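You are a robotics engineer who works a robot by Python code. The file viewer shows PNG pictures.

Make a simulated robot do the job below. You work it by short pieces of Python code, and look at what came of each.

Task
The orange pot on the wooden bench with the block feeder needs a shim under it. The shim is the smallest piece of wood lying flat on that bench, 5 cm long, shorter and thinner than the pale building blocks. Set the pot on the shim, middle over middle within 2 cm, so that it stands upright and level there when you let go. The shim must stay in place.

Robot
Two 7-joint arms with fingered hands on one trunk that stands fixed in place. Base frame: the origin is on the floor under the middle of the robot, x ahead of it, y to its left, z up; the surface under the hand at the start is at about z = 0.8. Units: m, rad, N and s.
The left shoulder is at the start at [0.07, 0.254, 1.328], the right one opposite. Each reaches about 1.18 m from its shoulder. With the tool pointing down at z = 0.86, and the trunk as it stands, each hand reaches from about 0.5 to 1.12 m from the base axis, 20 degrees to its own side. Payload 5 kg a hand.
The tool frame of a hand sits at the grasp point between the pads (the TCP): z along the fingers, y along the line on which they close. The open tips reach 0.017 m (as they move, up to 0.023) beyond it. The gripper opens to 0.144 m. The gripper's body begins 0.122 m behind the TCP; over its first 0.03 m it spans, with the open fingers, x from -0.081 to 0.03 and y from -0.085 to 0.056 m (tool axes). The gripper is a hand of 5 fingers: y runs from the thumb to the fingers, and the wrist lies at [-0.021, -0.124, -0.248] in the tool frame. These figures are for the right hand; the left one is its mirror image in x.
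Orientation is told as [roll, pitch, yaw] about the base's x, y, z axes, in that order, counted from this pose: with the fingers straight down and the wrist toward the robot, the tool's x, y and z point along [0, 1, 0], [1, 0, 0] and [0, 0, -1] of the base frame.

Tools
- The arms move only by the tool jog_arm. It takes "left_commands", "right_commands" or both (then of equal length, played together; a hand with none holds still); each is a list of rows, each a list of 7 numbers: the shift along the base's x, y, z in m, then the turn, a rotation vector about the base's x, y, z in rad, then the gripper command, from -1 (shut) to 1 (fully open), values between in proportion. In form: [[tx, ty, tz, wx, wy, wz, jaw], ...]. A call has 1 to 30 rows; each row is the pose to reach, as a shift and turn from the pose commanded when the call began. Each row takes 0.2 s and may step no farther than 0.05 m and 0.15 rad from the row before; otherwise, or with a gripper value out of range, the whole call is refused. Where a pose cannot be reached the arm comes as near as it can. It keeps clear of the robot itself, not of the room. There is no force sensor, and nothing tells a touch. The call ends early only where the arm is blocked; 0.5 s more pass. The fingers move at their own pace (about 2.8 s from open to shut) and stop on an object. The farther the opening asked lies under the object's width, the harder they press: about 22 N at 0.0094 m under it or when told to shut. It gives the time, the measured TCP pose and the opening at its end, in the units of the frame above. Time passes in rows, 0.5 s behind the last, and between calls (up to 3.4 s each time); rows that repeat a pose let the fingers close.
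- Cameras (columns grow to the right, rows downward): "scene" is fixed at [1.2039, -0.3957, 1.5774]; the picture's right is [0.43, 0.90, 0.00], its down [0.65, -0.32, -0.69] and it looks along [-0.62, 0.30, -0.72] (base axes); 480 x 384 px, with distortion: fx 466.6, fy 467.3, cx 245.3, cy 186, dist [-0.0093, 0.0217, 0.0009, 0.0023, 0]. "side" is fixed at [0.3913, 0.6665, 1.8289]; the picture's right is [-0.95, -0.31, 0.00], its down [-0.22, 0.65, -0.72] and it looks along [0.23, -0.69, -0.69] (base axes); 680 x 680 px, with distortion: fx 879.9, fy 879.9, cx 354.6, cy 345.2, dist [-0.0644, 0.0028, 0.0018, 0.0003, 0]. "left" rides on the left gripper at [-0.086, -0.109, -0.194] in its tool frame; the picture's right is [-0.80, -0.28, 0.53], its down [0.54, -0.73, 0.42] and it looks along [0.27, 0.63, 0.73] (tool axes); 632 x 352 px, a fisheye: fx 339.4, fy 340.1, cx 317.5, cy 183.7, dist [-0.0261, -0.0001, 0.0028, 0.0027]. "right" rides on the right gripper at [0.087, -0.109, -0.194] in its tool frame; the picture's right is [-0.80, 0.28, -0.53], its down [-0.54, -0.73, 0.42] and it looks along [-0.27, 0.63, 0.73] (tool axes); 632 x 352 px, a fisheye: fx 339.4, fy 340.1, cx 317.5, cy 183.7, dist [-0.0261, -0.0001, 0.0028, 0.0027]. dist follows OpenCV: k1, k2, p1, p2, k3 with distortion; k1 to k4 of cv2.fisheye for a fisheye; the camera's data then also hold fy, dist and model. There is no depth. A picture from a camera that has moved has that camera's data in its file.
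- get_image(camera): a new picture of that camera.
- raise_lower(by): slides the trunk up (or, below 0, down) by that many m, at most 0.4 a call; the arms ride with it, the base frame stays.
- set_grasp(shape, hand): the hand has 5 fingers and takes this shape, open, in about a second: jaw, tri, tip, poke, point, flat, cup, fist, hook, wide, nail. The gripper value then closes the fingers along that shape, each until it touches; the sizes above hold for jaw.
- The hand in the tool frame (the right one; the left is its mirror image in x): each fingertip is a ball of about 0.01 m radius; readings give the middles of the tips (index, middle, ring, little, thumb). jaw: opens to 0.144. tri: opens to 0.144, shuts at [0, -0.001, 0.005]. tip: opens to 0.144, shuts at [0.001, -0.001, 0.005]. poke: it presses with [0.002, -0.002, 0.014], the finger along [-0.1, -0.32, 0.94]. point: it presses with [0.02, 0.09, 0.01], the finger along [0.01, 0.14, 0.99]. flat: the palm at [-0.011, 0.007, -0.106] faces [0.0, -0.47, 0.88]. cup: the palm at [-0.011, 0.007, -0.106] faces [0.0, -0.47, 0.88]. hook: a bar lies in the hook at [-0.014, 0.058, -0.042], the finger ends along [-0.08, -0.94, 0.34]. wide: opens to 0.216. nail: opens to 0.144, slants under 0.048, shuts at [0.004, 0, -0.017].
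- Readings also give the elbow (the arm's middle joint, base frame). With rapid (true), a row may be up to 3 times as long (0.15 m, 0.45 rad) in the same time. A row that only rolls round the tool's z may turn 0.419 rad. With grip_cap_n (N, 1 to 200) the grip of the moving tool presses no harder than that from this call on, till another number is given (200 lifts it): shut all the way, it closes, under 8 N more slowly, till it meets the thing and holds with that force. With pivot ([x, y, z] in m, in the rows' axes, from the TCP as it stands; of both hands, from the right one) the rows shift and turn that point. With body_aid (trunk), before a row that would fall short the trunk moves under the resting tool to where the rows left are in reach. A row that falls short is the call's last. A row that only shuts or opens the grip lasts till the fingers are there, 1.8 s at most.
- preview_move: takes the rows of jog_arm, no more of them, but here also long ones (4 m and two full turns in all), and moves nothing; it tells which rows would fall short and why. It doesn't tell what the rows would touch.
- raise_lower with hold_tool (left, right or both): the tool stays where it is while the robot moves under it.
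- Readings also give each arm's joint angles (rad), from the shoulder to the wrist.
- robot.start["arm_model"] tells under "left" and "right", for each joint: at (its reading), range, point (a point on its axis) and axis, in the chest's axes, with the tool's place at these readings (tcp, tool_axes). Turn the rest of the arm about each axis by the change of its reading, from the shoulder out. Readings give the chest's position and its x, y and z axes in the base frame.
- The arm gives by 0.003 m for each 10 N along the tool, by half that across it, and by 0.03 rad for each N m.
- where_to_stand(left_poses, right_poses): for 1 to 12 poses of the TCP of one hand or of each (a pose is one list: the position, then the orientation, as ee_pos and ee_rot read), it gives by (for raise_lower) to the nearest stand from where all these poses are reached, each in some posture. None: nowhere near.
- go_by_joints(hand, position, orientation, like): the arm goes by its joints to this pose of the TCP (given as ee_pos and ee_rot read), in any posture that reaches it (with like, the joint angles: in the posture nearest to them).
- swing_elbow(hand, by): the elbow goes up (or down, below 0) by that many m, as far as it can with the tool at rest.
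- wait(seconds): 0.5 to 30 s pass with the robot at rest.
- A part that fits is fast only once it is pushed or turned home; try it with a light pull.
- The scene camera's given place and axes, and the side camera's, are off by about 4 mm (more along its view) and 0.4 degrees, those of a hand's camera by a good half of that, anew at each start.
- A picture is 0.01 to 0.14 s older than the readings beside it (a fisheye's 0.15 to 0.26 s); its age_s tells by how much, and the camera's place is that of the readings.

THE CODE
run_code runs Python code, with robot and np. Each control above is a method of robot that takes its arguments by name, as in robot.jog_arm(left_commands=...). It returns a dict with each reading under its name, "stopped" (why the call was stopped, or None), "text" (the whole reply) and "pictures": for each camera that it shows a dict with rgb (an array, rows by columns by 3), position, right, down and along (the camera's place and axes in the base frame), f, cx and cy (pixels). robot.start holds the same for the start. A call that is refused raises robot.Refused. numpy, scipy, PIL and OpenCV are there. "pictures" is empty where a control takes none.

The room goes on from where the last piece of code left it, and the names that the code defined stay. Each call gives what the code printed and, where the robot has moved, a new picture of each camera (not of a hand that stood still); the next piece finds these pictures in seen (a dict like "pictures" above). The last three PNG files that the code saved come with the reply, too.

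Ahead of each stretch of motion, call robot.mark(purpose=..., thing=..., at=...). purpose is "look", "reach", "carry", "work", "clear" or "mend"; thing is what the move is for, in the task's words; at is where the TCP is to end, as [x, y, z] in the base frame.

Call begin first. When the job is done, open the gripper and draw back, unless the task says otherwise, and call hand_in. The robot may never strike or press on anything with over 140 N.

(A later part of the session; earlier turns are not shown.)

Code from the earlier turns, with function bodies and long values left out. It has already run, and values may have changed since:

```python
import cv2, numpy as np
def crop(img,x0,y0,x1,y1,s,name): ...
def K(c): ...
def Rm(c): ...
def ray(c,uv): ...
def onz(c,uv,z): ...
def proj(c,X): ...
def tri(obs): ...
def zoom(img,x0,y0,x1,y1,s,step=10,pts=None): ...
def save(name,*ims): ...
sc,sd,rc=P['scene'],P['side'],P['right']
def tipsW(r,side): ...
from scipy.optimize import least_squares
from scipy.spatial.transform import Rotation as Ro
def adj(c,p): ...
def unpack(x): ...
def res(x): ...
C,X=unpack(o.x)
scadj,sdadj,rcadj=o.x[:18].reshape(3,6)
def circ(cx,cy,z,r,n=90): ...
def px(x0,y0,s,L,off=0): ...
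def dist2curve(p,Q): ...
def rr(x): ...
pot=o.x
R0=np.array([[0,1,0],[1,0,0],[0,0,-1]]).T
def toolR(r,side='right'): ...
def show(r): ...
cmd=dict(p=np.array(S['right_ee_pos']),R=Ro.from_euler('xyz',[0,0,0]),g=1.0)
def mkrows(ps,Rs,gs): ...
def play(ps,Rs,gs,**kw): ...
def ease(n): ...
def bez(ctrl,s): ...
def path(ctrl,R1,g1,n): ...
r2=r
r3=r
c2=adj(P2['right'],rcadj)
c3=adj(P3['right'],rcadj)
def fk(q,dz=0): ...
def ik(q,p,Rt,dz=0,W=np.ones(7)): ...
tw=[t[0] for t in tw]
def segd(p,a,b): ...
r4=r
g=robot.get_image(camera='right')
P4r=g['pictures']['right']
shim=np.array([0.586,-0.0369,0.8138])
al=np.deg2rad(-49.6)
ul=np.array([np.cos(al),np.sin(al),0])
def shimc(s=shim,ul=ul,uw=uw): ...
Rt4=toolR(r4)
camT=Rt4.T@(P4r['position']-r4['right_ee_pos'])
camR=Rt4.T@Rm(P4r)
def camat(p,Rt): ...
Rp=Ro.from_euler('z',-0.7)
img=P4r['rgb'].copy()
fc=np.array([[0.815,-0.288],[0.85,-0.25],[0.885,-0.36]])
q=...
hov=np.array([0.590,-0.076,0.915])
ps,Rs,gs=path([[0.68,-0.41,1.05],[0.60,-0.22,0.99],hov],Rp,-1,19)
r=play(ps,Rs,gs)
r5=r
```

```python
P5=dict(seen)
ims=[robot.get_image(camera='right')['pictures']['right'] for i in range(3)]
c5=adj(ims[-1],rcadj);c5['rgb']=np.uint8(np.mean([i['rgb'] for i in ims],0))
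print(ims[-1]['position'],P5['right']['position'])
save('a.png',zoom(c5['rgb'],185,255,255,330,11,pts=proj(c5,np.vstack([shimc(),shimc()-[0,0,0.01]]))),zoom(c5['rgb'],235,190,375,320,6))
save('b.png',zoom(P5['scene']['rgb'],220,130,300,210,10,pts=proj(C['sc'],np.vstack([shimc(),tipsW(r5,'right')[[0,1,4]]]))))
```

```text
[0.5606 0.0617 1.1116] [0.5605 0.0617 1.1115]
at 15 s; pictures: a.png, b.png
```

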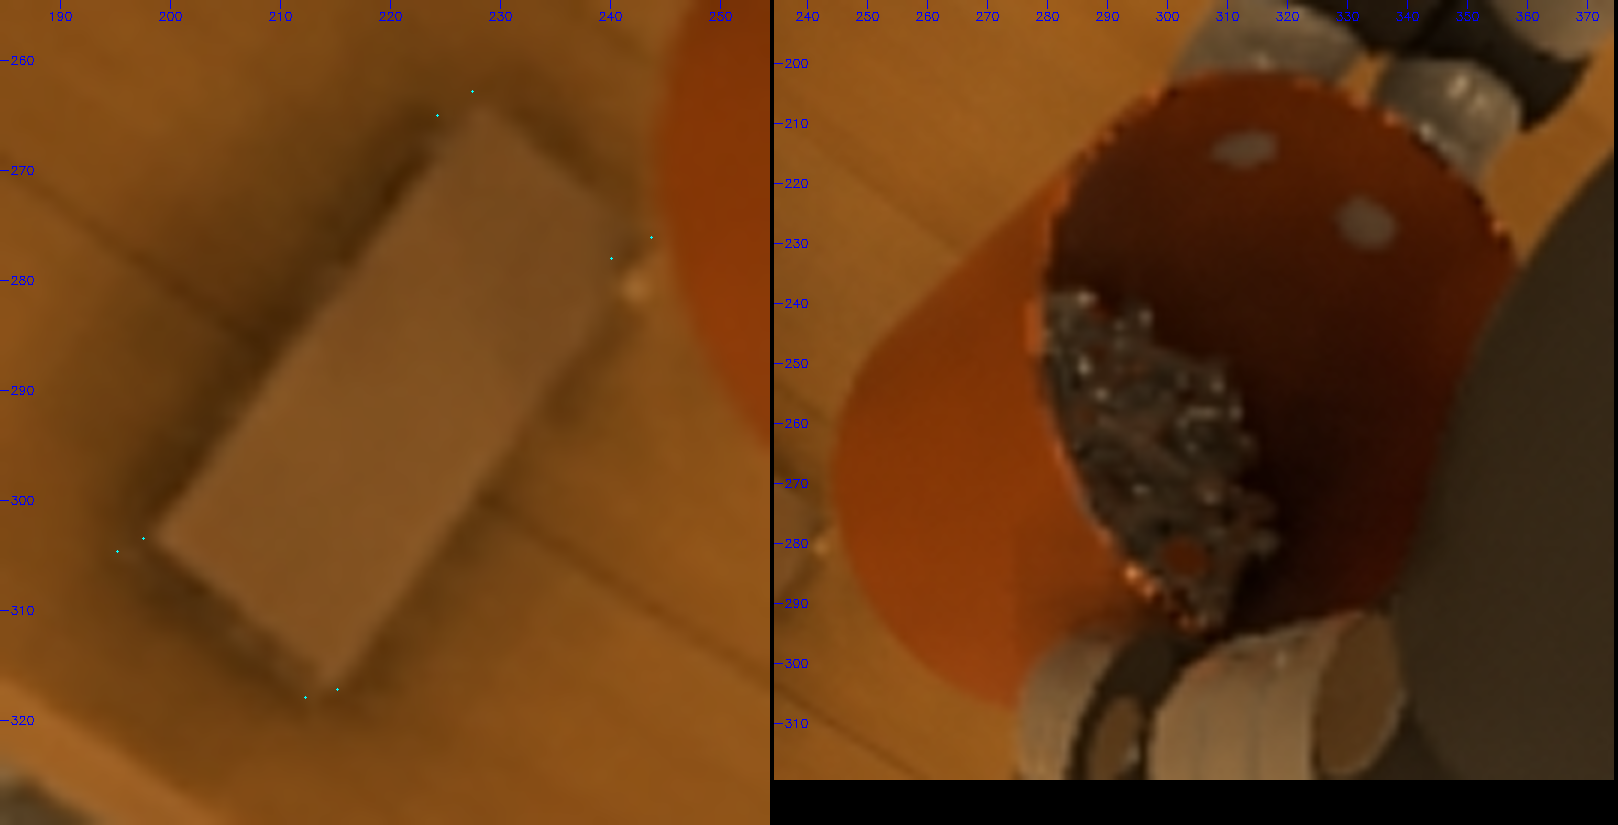

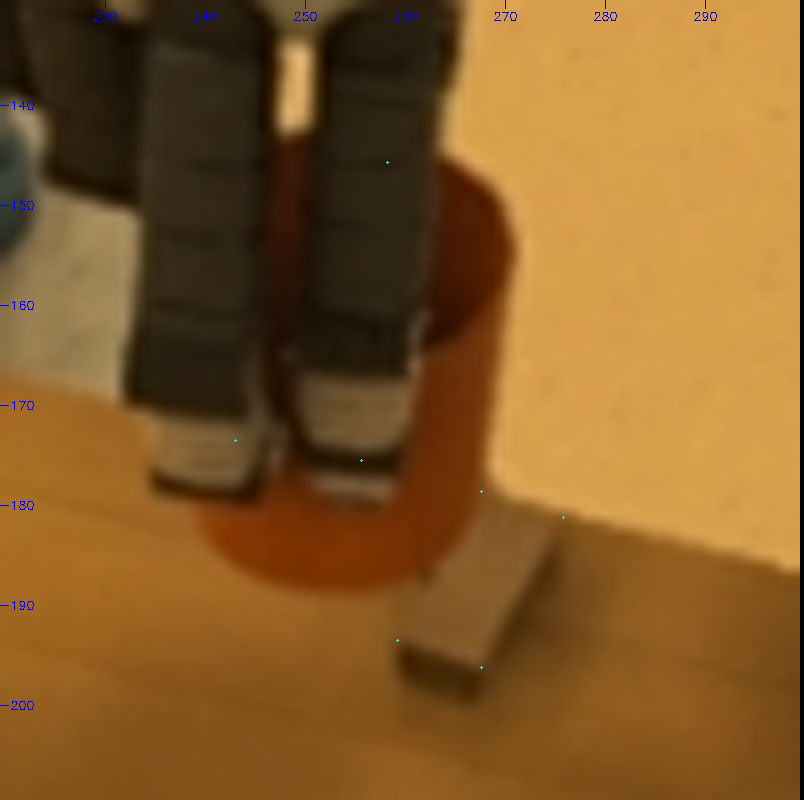

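```python
sh=[onz(c5,uv,0.8138) for uv in [(228,263.6),(242.5,275.7),(214.7,316.8),(198.5,303.5)]];print(np.array(sh),np.mean(sh,0))
# red-ratio edge of the pot, same method before the grasp and now
def potedges(c,Q,ctr):
    im=c['rgb'].astype(float);f=im[...,1]/(im[...,0]+1)
    out=[]
    from scipy.ndimage import map_coordinates as mc
    for i,qv in enumerate(Q):
        t=Q[(i+1)%len(Q)]-Q[i-1];n=np.array([t[1],-t[0]]);n/=np.linalg.norm(n)
        if n@(qv-ctr)<0:n=-n
        s=np.linspace(-6,6,49);v=mc(f,[qv[1]+s*n[1],qv[0]+s*n[0]],order=1)
        a,b=v[:6].mean(),v[-6:].mean()
        if b-a>0.1:
            k=np.argmax(v>(a+b)/2);out.append(qv+s[k]*n)
    return np.array(out)
from scipy.spatial import ConvexHull
def sil(c,base,tilt,rb=0.031):
    Rr=Ro.from_rotvec([tilt[0],tilt[1],0]).as_matrix()
    X=np.vstack([circ(0,0,0.069,0.0363),circ(0,0,0.002,rb)])@Rr.T+base
    uv=proj(c,X);H=uv[ConvexHull(uv).vertices]
    L=np.r_[0,np.cumsum(np.linalg.norm(np.diff(np.vstack([H,H[:1]]),axis=0),axis=1))];s=np.linspace(0,L[-1],120,endpoint=False)
    Hc=np.vstack([H,H[:1]]);return np.c_[np.interp(s,L,Hc[:,0]),np.interp(s,L,Hc[:,1])]
outs=[]
for c,r_,nm in [(c2,r2,'before'),(c3,r3,'closed'),(c5,r5,'now')]:
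    b0=np.array(r_['right_ee_pos'])-[0,0,0.054]
    Q=sil(c,b0,[0,0]);E=potedges(c,Q,Q.mean(0));E=E[~((E[:,0]>272)&(E[:,1]>240))|(E[:,0]<0)]
    o=least_squares(lambda x:[dist2curve(e,sil(c,b0+[x[0],x[1],0],x[2:4])) for e in E],np.zeros(4),x_scale=[.001,.001,.02,.02],loss='soft_l1',f_scale=0.5)
    b=b0+[o.x[0],o.x[1],0];print(nm,len(E),'base',b,'tilt',o.x[2:],'in tool',toolR(r_).T@(b-r_['right_ee_pos']),np.mean(np.abs(o.fun)))
    outs.append(zoom(c['rgb'],235,190,375,320,4,pts=E))
save('a.png',*outs)
# knob of the post
print('knob',tri([(c5,(88,190)),(C['sd'],(330,512))]),tri([(c5,(88,190)),(C['sc'],(321,125))]))
print('post top corner',tri([(c5,(86,75)),(C['sc'],(335,111))]))
print('camera at place',np.array([0.587,-0.037,0.868])+Rp.as_matrix()@R0@camT)
```

```text
[[ 0.6089 -0.0499  0.8138]
 [ 0.5951 -0.0614  0.8138]
 [ 0.5626 -0.024   0.8138]
 [ 0.5772 -0.0123  0.8138]] [ 0.586  -0.0369  0.8138]
before 72 base [ 0.7684 -0.4547  0.8038] tilt [0.0334 0.007 ] in tool [-0.0004 -0.0006  0.054 ] 0.30589862240541615
closed 72 base [ 0.7659 -0.4532  0.804 ] tilt [0.0381 0.0135] in tool [ 0.0003 -0.0037  0.054 ] 0.2754209908227674
now 72 base [ 0.5858 -0.072   0.8639] tilt [0.0355 0.0005] in tool [ 0.0011 -0.0031  0.054 ] 0.25672308557261364
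knob (array([0.6235, 0.0718, 0.9528]), [np.float64(0.006316622512990256), np.float64(0.006316622512990148)]) (array([0.6166, 0.0659, 0.9787]), [np.float64(0.0040170781818805405), np.float64(0.004017078181880472)])
post top corner (array([0.6386, 0.0709, 1.0261]), [np.float64(0.000922094693680188), np.float64(0.0009220946936800231)])
camera at place [0.5592 0.0976 1.0628]
at 15 s; pictures: a.png
```

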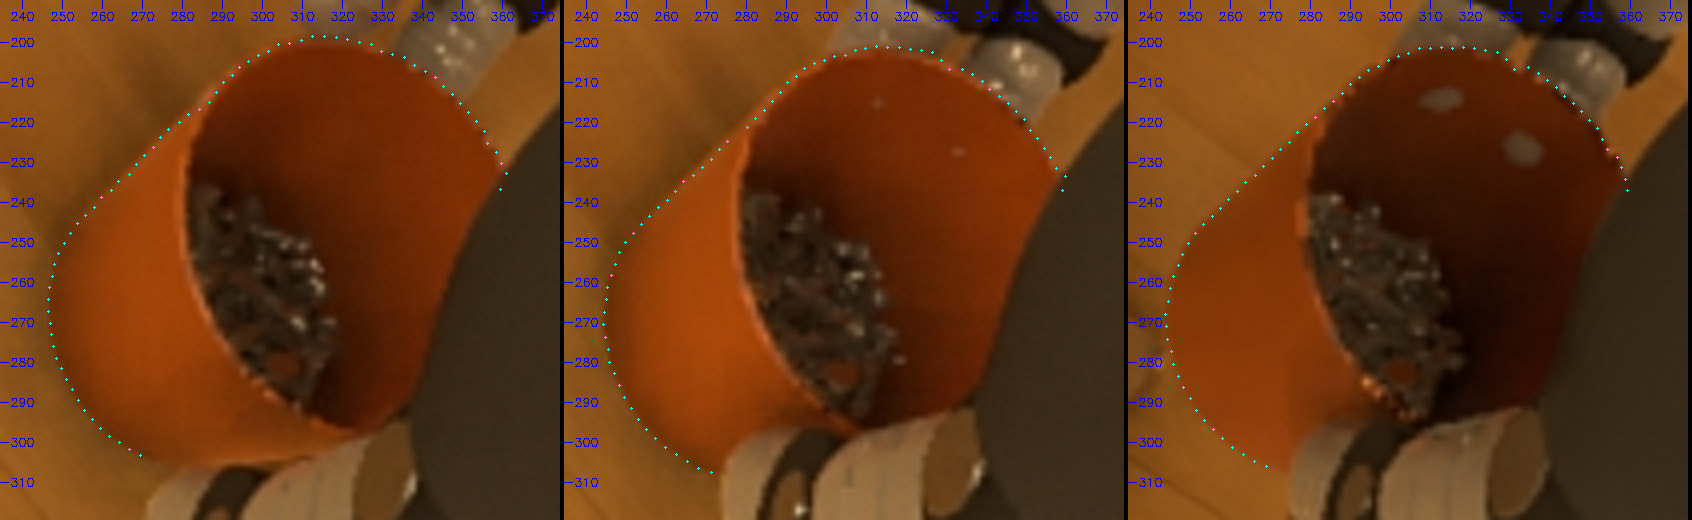

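```python
potT=np.array([0.0004,-0.003,0.054])
tgt=np.array([0.586,-0.0369,0])-toolR(r5)@potT;tgt[2]=0.8685;print(tgt)
off=np.array(r5['right_ee_pos'])-cmd['p'];print(off)
e=tgt-off*[1,0.5,0.8]+[0,0,0.007]
Rp2=Ro.from_rotvec([0.005,-0.005,0])*Rp
ps,Rs,gs=path([[e[0],e[1]-0.005,0.905],[e[0],e[1],0.893],e],Rp2,-1,8)
r=play(ps,Rs,gs);show(r);r6=r
print('pot base',np.array(r['right_ee_pos'])+toolR(r)@potT)
```

```text
[ 0.5883 -0.0391  0.8685]
[-0.0022  0.0013  0.0029]
stopped None
t 17.0
right_ee_pos [0.5893, -0.0385, 0.8751]
right_ee_rot [0.002, -0.003, -0.702]
right_gripper_width 0.0613
right_fingertips [[0.0134, 0.0389, 0.0065], [-0.0123, 0.0399, 0.006], [-0.0353, -0.006, -0.0933], [-0.0531, -0.0072, -0.0998], [-0.0004, -0.0459, 0.0037]]
right_joint angles [0.22, 0.159, -0.855, 1.74, -0.386, -1.728, 1.473]
right_elbow [0.1942, -0.3012, 1.0774]
pot base [ 0.5875 -0.0363  0.8211]
at 17 s; pictures: scene, right, side
```

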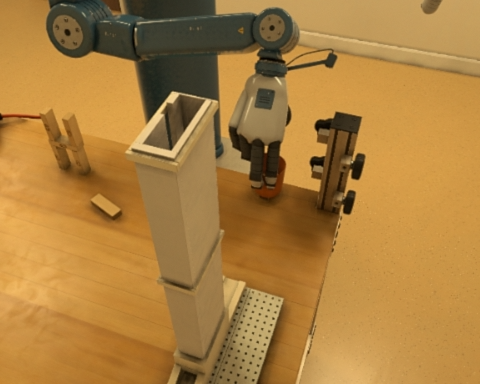

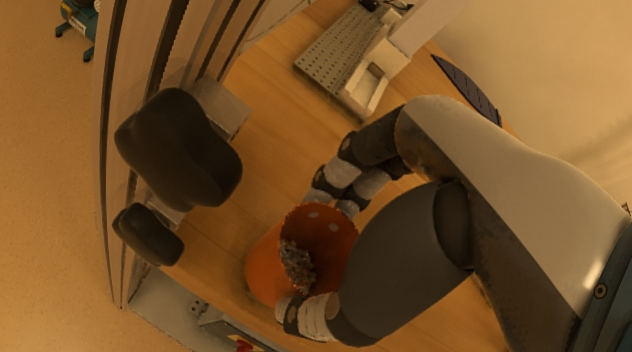

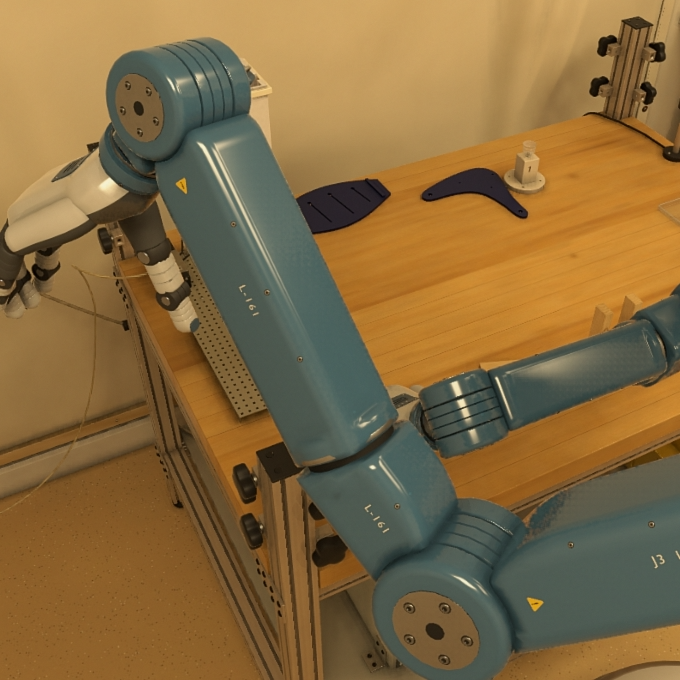

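```python
P6=dict(seen)
def avg(cam,n=4):
    ims=[robot.get_image(camera=cam)['pictures'][cam] for i in range(n)]
    d=dict(ims[-1]);d['rgb']=np.uint8(np.mean([i['rgb'] for i in ims],0));return d
s6=avg('scene')
b=np.array(r6['right_ee_pos'])+toolR(r6)@potT
pp=np.vstack([circ(b[0],b[1],b[2]+0.069,0.0363,30),circ(b[0],b[1],b[2]+0.002,0.031,30),shimc()])
save('a.png',zoom(s6['rgb'],238,145,298,210,12),zoom(s6['rgb'],238,145,298,210,12,pts=proj(C['sc'],pp)))
c6=adj(avg('right'),rcadj)
save('b.png',zoom(c6['rgb'],225,190,375,330,6,pts=proj(c6,pp)))
```

```text
at 17 s; pictures: a.png, b.png
```

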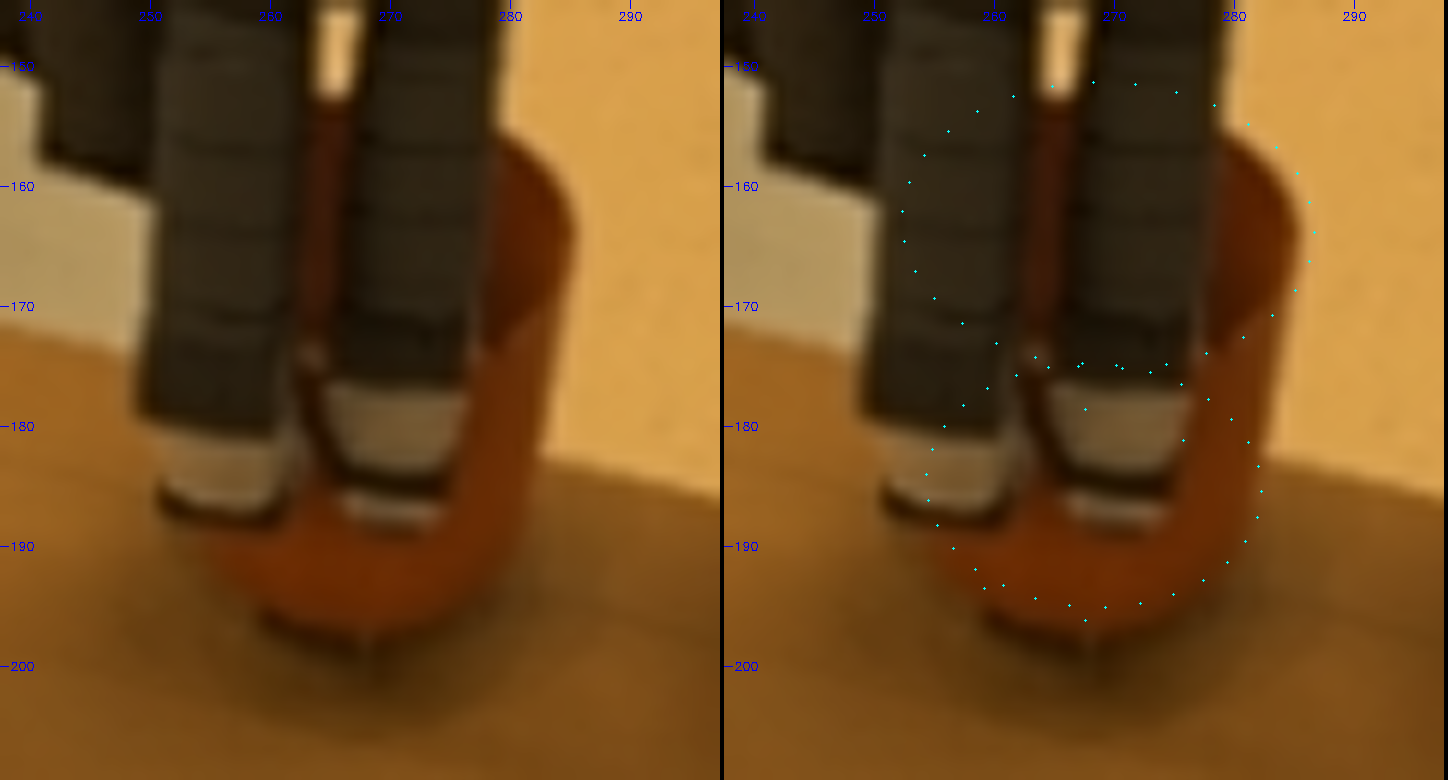

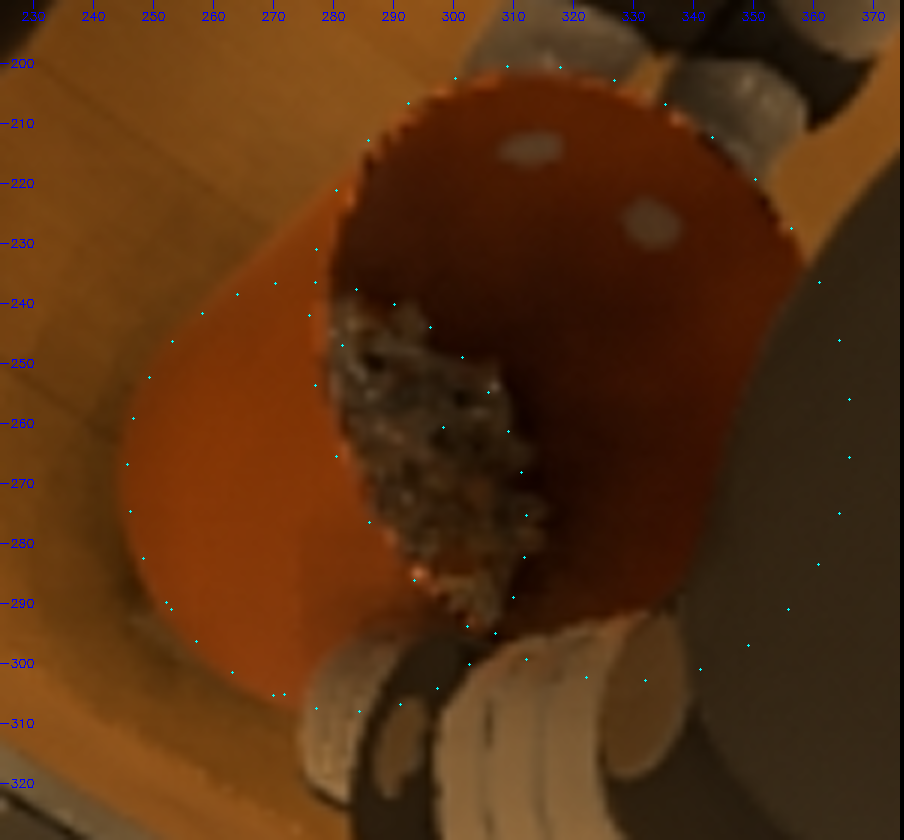

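```python
e=cmd['p']+[-0.0007,-0.0005,-0.008]
ps,Rs,gs=path([e],Rp2,-1,4)
r=play(ps,Rs,gs);show(r);r7=r
print('cmd',cmd['p'],'off',np.array(r['right_ee_pos'])-cmd['p'],'pot base',np.array(r['right_ee_pos'])+toolR(r)@potT)
s7=avg('scene');c7=adj(avg('right'),rcadj)
save('a.png',zoom(s6['rgb'],238,145,298,210,12),zoom(s7['rgb'],238,145,298,210,12))
save('b.png',zoom(c6['rgb'],225,190,375,330,5),zoom(c7['rgb'],225,190,375,330,5))
```

```text
stopped None
t 18.0
right_ee_pos [0.5888, -0.0387, 0.8692]
right_ee_rot [0.006, -0.003, -0.702]
right_gripper_width 0.0613
right_fingertips [[0.0134, 0.0389, 0.0065], [-0.0123, 0.0399, 0.006], [-0.0353, -0.006, -0.0933], [-0.0531, -0.0072, -0.0998], [-0.0004, -0.0459, 0.0037]]
right_joint angles [0.215, 0.161, -0.855, 1.731, -0.389, -1.714, 1.478]
right_elbow [0.1883, -0.3032, 1.0759]
cmd [ 0.5898 -0.0402  0.8652] off [-0.001   0.0015  0.004 ] pot base [ 0.5871 -0.0363  0.8152]
at 18 s; pictures: scene, right, side, a.png, b.png
```

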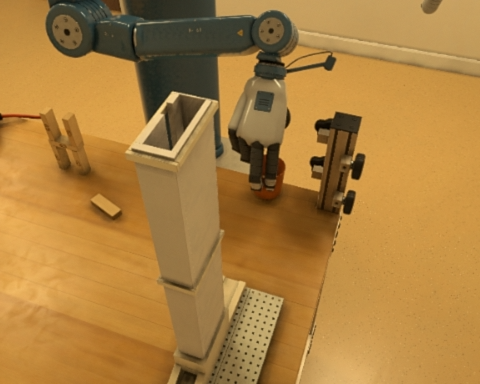

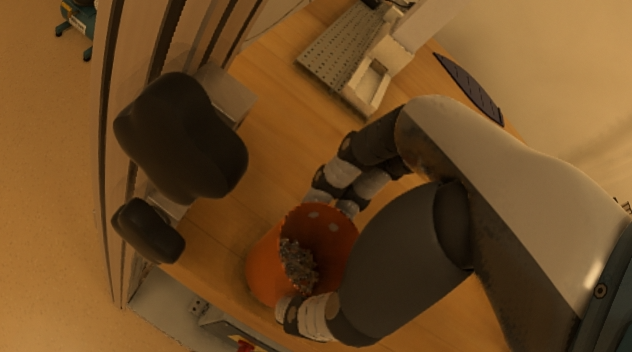

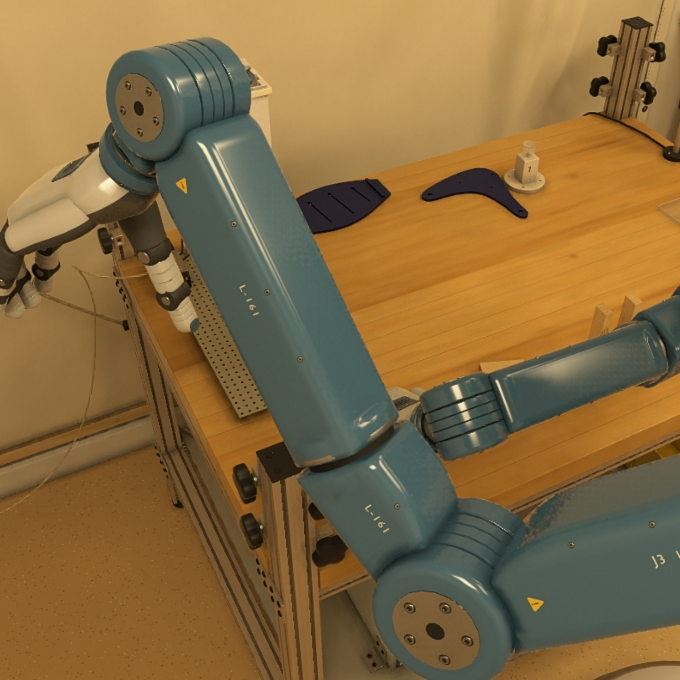

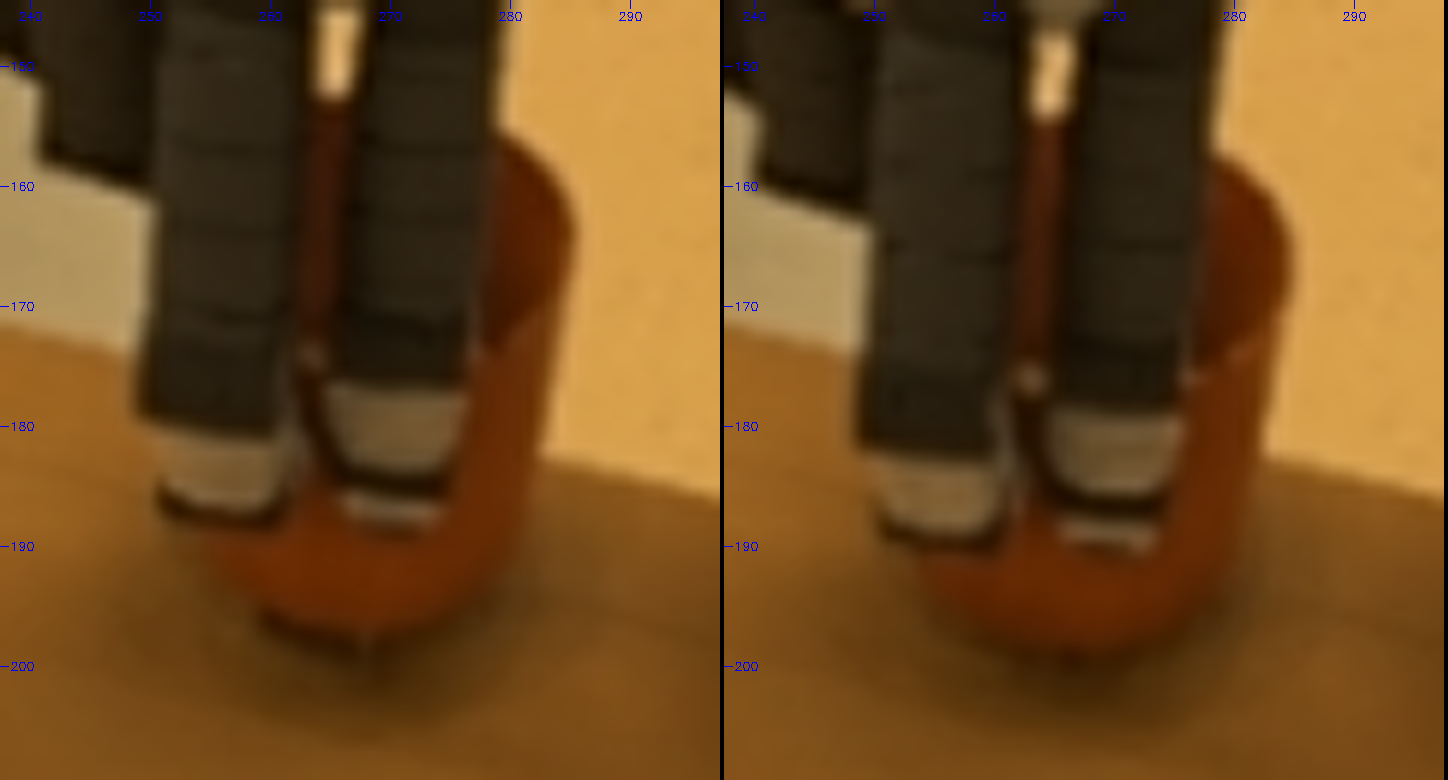

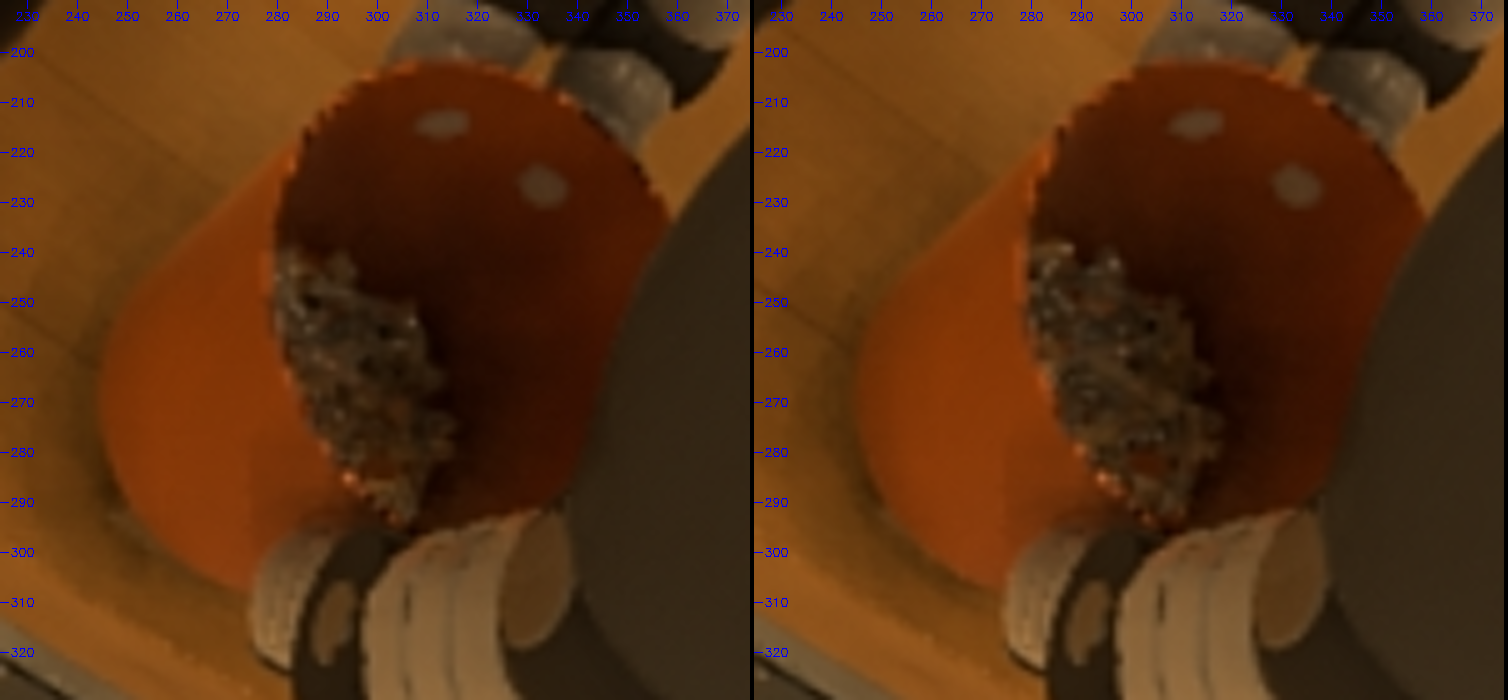

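```python
robot.mark(purpose='clear',thing='the orange pot',at=[0.56,-0.10,1.0])
r=play([cmd['p']]*3,[Rp2]*3,[-0.1,0.05,0.4]);show(r);r8=r
s8=avg('scene');c8=adj(avg('right'),rcadj)
save('a.png',zoom(s7['rgb'],238,145,298,210,12),zoom(s8['rgb'],238,145,298,210,12))
save('b.png',zoom(c7['rgb'],225,180,375,340,5),zoom(c8['rgb'],225,180,375,340,5))
```

```text
stopped None
t 20.4
right_ee_pos [0.5882, -0.0386, 0.8673]
right_ee_rot [0.004, -0.001, -0.702]
right_gripper_width 0.1009
right_fingertips [[0.0122, 0.0604, 0.0063], [-0.0113, 0.0617, 0.0062], [-0.0356, -0.0101, -0.0792], [-0.0517, -0.0111, -0.0874], [0.0001, -0.062, 0.0041]]
right_joint angles [0.215, 0.161, -0.855, 1.728, -0.389, -1.71, 1.48]
right_elbow [0.1883, -0.3032, 1.0759]
at 20 s; pictures: scene, right, side, a.png, b.png
```

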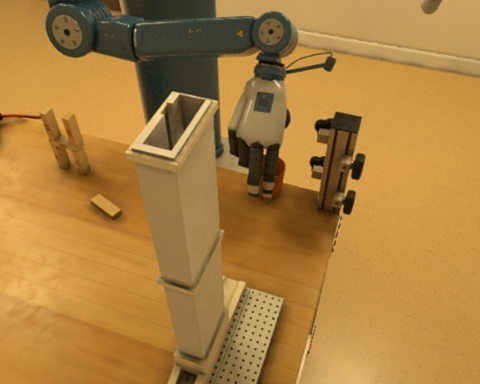

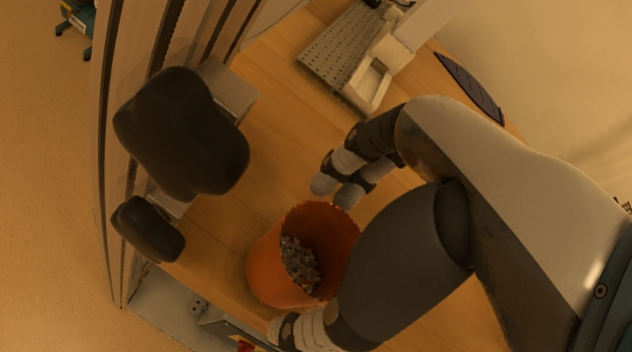

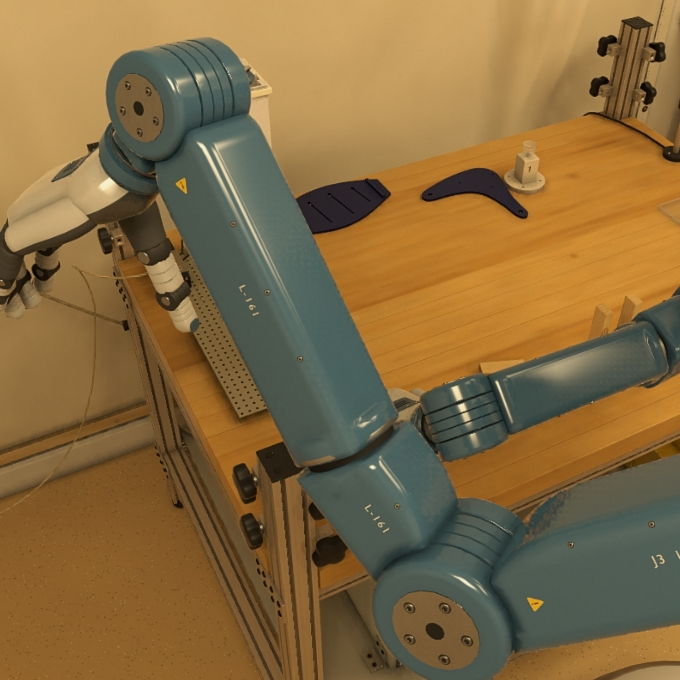

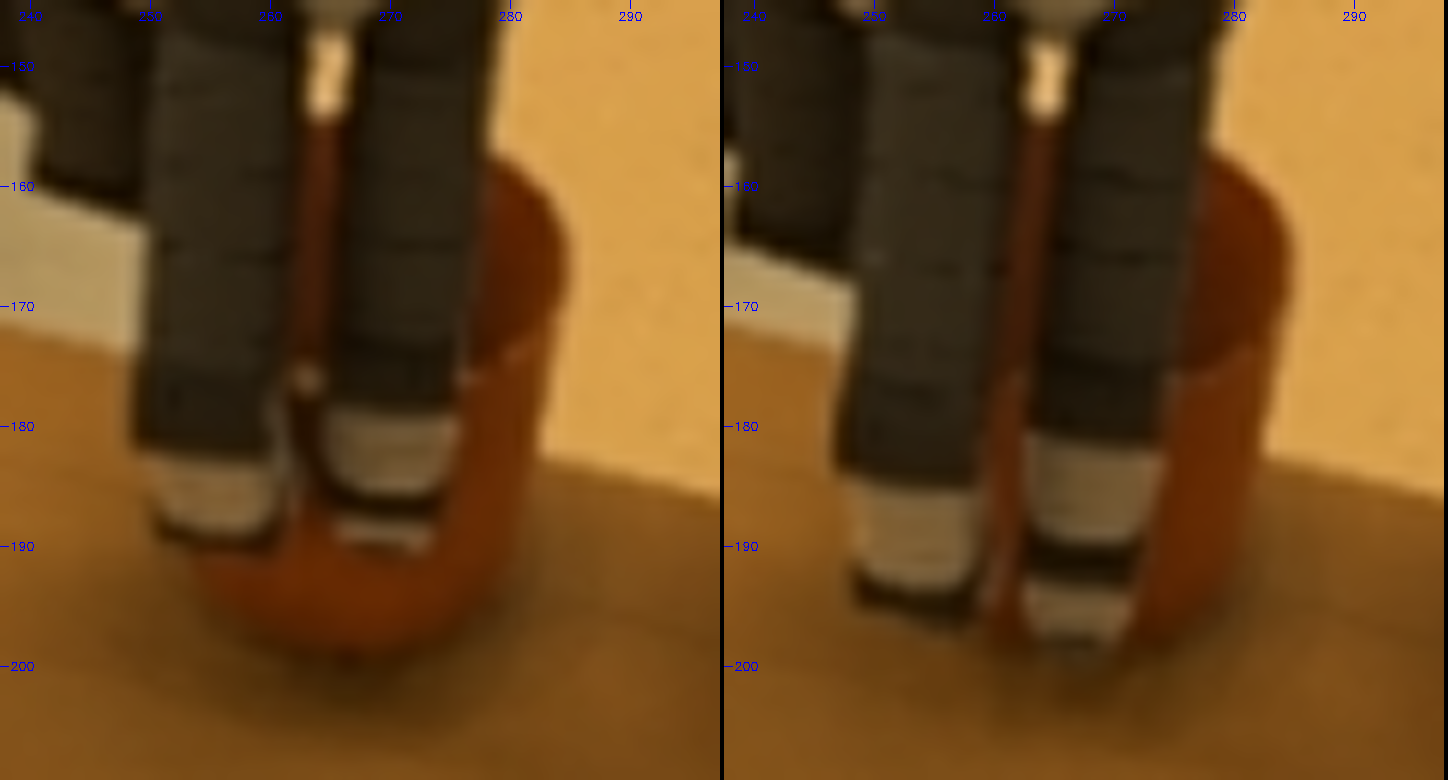

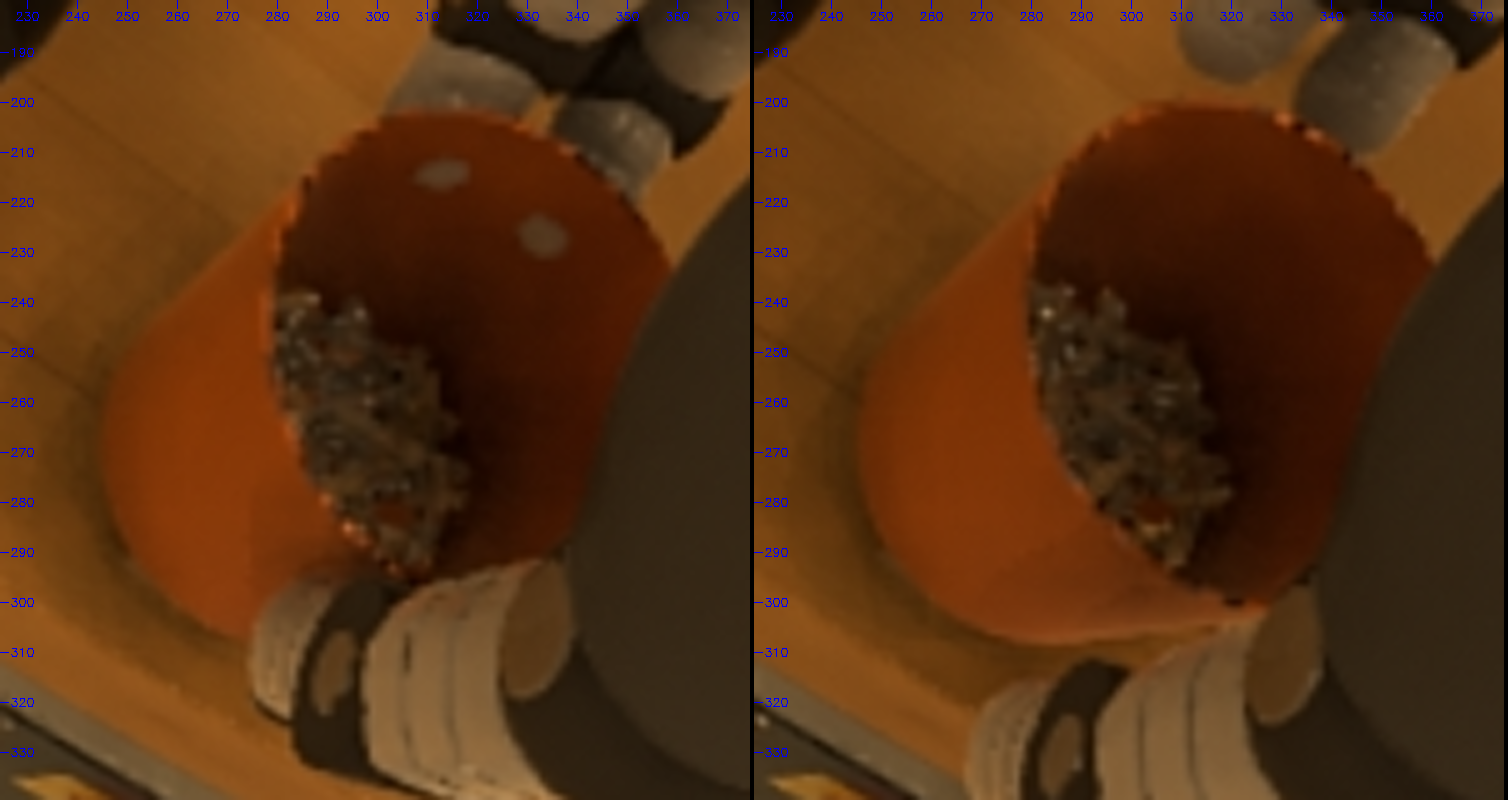

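```python
p=cmd['p']
ps,Rs,gs=path([p+[0,0,0.06],p+[0,0,0.11],p+[0,-0.01,0.135],[0.595,-0.13,1.01]],Ro.from_euler('z',-0.55),1.0,11)
s=ease(11);Rs=[Ro.from_rotvec((Ro.from_euler('z',-0.55)*Rp2.inv()).as_rotvec()*u**3)*Rp2 for u in s];gs=[0.4+0.6*u**2 for u in s]
print(np.array(ps))
pv=robot.preview_move(right_commands=mkrows(ps,Rs,gs));print(pv['text'])
if 'every row is in reach' in pv['text']:
    robot.mark(purpose='clear',thing='the orange pot',at=[0.595,-0.13,1.01])
    r=play(ps,Rs,gs);show(r);r9=r
    s9=avg('scene');c9=adj(avg('right'),rcadj)
    pp=np.vstack([circ(0.586,-0.0369,0.8138+0.069,0.0363,30),circ(0.586,-0.0369,0.8138+0.001,0.031,30),shimc()])
    save('a.png',zoom(s9['rgb'],238,145,298,210,12),zoom(s9['rgb'],238,145,298,210,12,pts=proj(C['sc'],pp)))
    u=proj(c9,pp);x0,y0=np.maximum(np.int32(u.min(0))-20,0);x1,y1=np.int32(u.max(0))+20
    save('b.png',zoom(c9['rgb'],x0,y0,x1,min(y1,352),7),zoom(c9['rgb'],x0,y0,x1,min(y1,352),7,pts=u))
```

```text
[[ 0.5898 -0.0402  0.87  ]
 [ 0.5898 -0.0402  0.8838]
 [ 0.5898 -0.0405  0.9045]
 [ 0.5899 -0.0416  0.9289]
 [ 0.59   -0.0451  0.9532]
 [ 0.5904 -0.053   0.9741]
 [ 0.5911 -0.0669  0.9899]
 [ 0.5922 -0.0862  1.0003]
 [ 0.5935 -0.1072  1.0063]
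 [ 0.5946 -0.1237  1.0092]
 [ 0.595  -0.13    1.01  ]]
every row is in reach
right fingertips at the last pose, as now bent (base frame): [[0.651, -0.15, 1.005], [0.639, -0.171, 1.005], [0.567, -0.153, 1.09], [0.557, -0.167, 1.099], [0.54, -0.096, 1.007]]
stopped None
t 23.1
right_ee_pos [0.5926, -0.1293, 1.0116]
right_ee_rot [-0.002, 0.003, -0.551]
right_gripper_width 0.1355
right_fingertips [[0.0133, 0.0804, 0.0051], [-0.0119, 0.0823, 0.0056], [-0.0356, -0.0101, -0.0792], [-0.0517, -0.0111, -0.0874], [0.0006, -0.0829, 0.0021]]
right_joint angles [0.262, 0.346, -0.726, 2.101, -0.195, -1.864, 1.206]
right_elbow [0.2117, -0.3904, 1.1002]
at 27 s; pictures: scene, right, side, a.png, b.png
```

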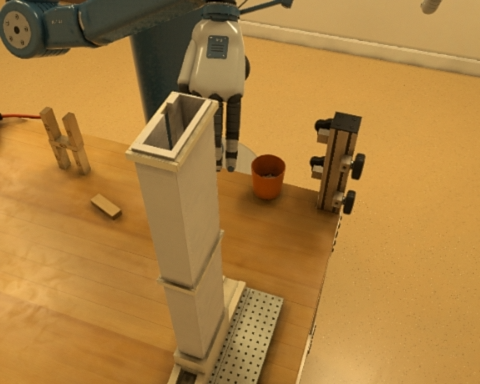

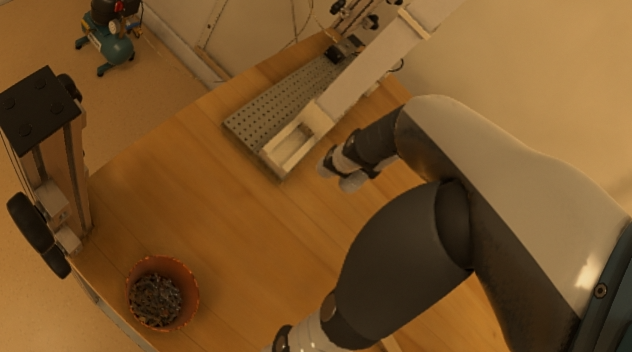

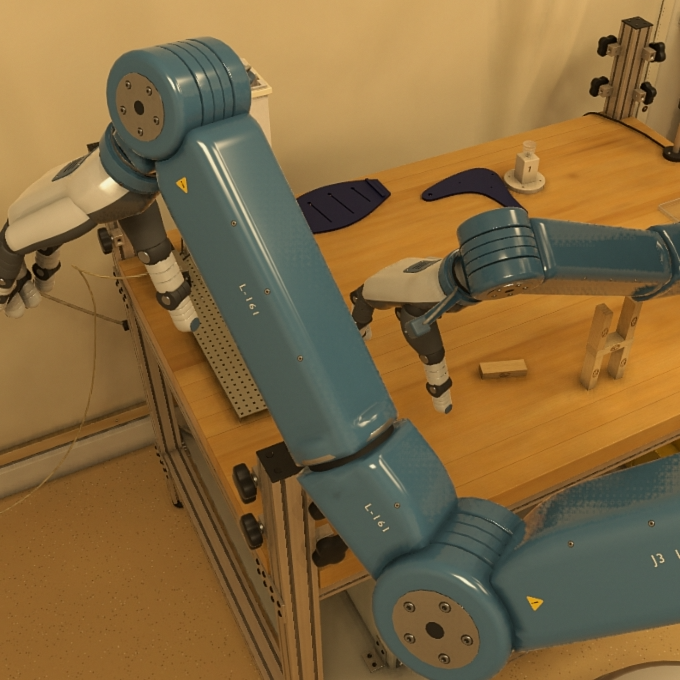

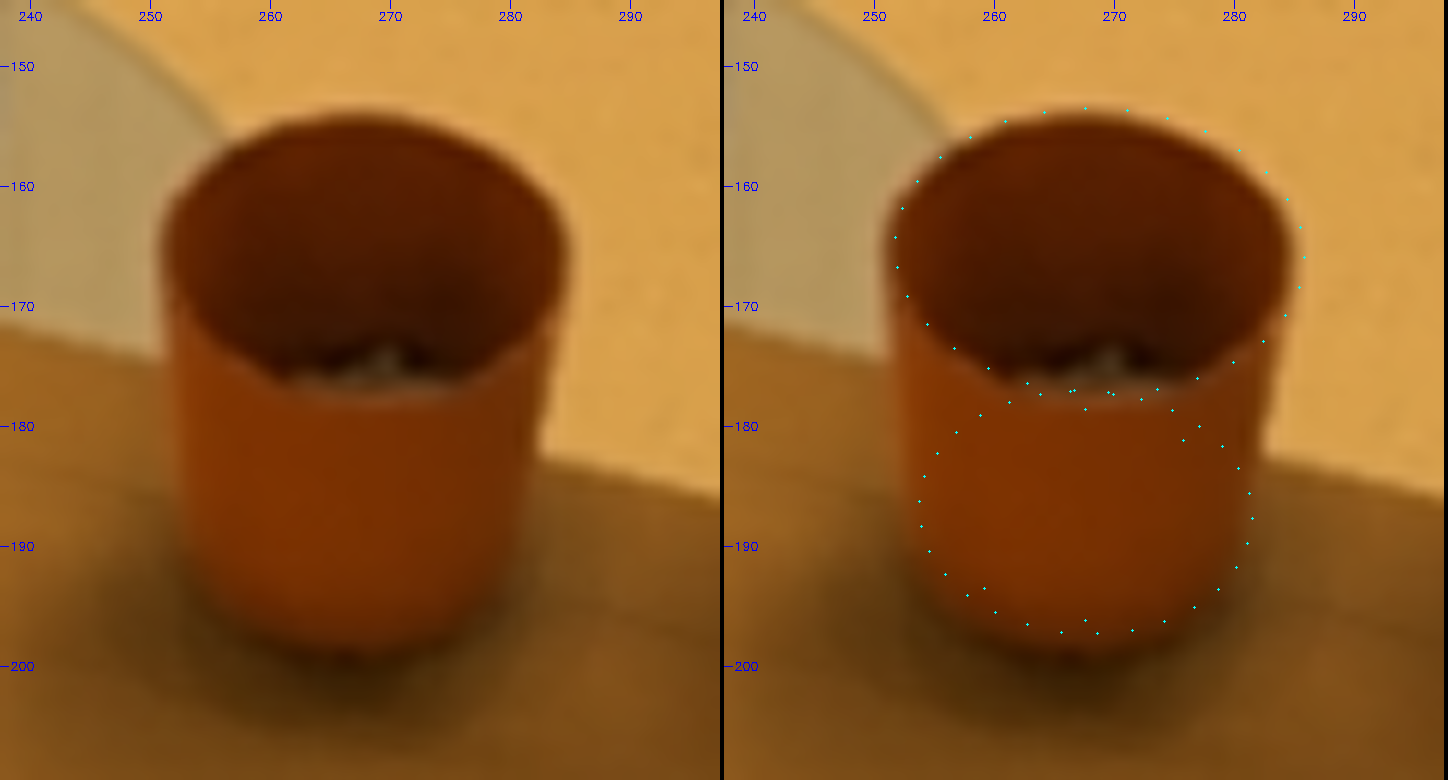

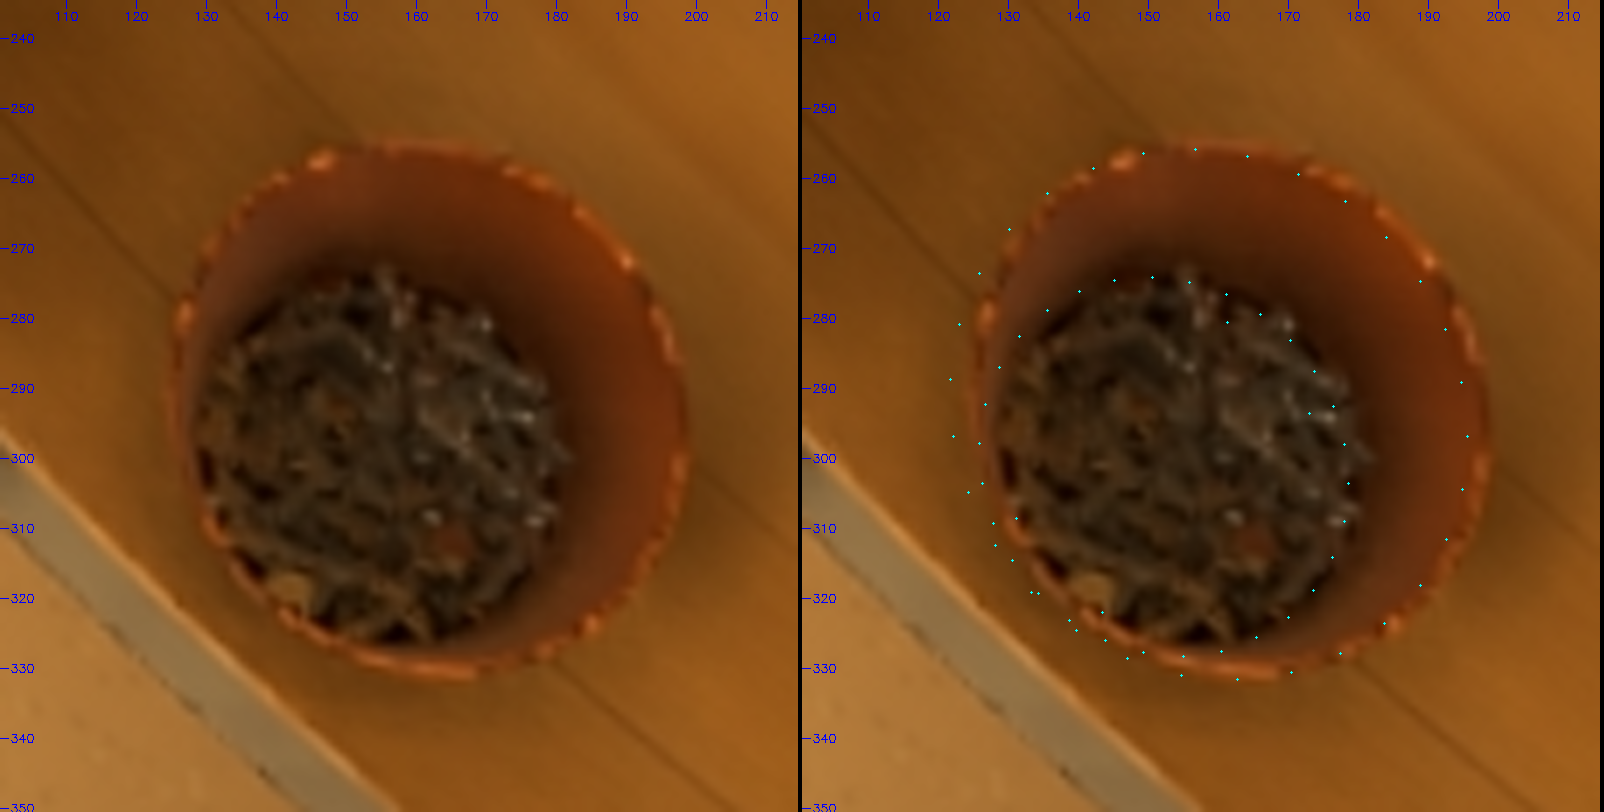

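```python
ro={'s':(C['sc'],px(238,145,12,[(365,113),(260,135),(190,185),(160,245),(200,330),(280,385),(370,402),(480,378),(550,315),(571,245),(535,180),(460,133)])),
    'h':(c9,px(101,235,7,[(400,142),(320,158),(230,220),(182,310),(170,400),(205,520),(290,618),(370,660),(460,676),(590,630),(660,545),(686,450),(668,330),(625,258),(530,175)]))}
def rim(x):
    return circ(0,0,0,0.0361)@Ro.from_rotvec([x[3],x[4],0]).as_matrix().T+x[:3]
o=least_squares(lambda x:[dist2curve(np.array(p),proj(c,rim(x))) for c,L in ro.values() for p in L],[0.586,-0.038,0.883,0,0],x_scale=[.001,.001,.001,.02,.02])
print('rim',o.x[:3],'tilt deg',np.degrees(o.x[3:]),'offset mm',(o.x[:2]-shim[:2])*1000,'rise mm',(o.x[2]-pot[2])*1000,np.mean(o.fun))
sN=avg('scene');dN=avg('side')
save('a.png',zoom(sd['rgb'],460,280,660,400,4,50),zoom(dN['rgb'],460,280,660,400,4,50))
save('b.png',zoom(s8['rgb'],238,145,298,210,8),zoom(sN['rgb'],238,145,298,210,8))
```

```text
rim [ 0.5867 -0.0399  0.8836] tilt deg [ 0.1326 -0.4436] offset mm [ 0.739  -3.0027] rise mm 10.858510083306406 0.2489138997244573
at 32 s; pictures: a.png, b.png
```

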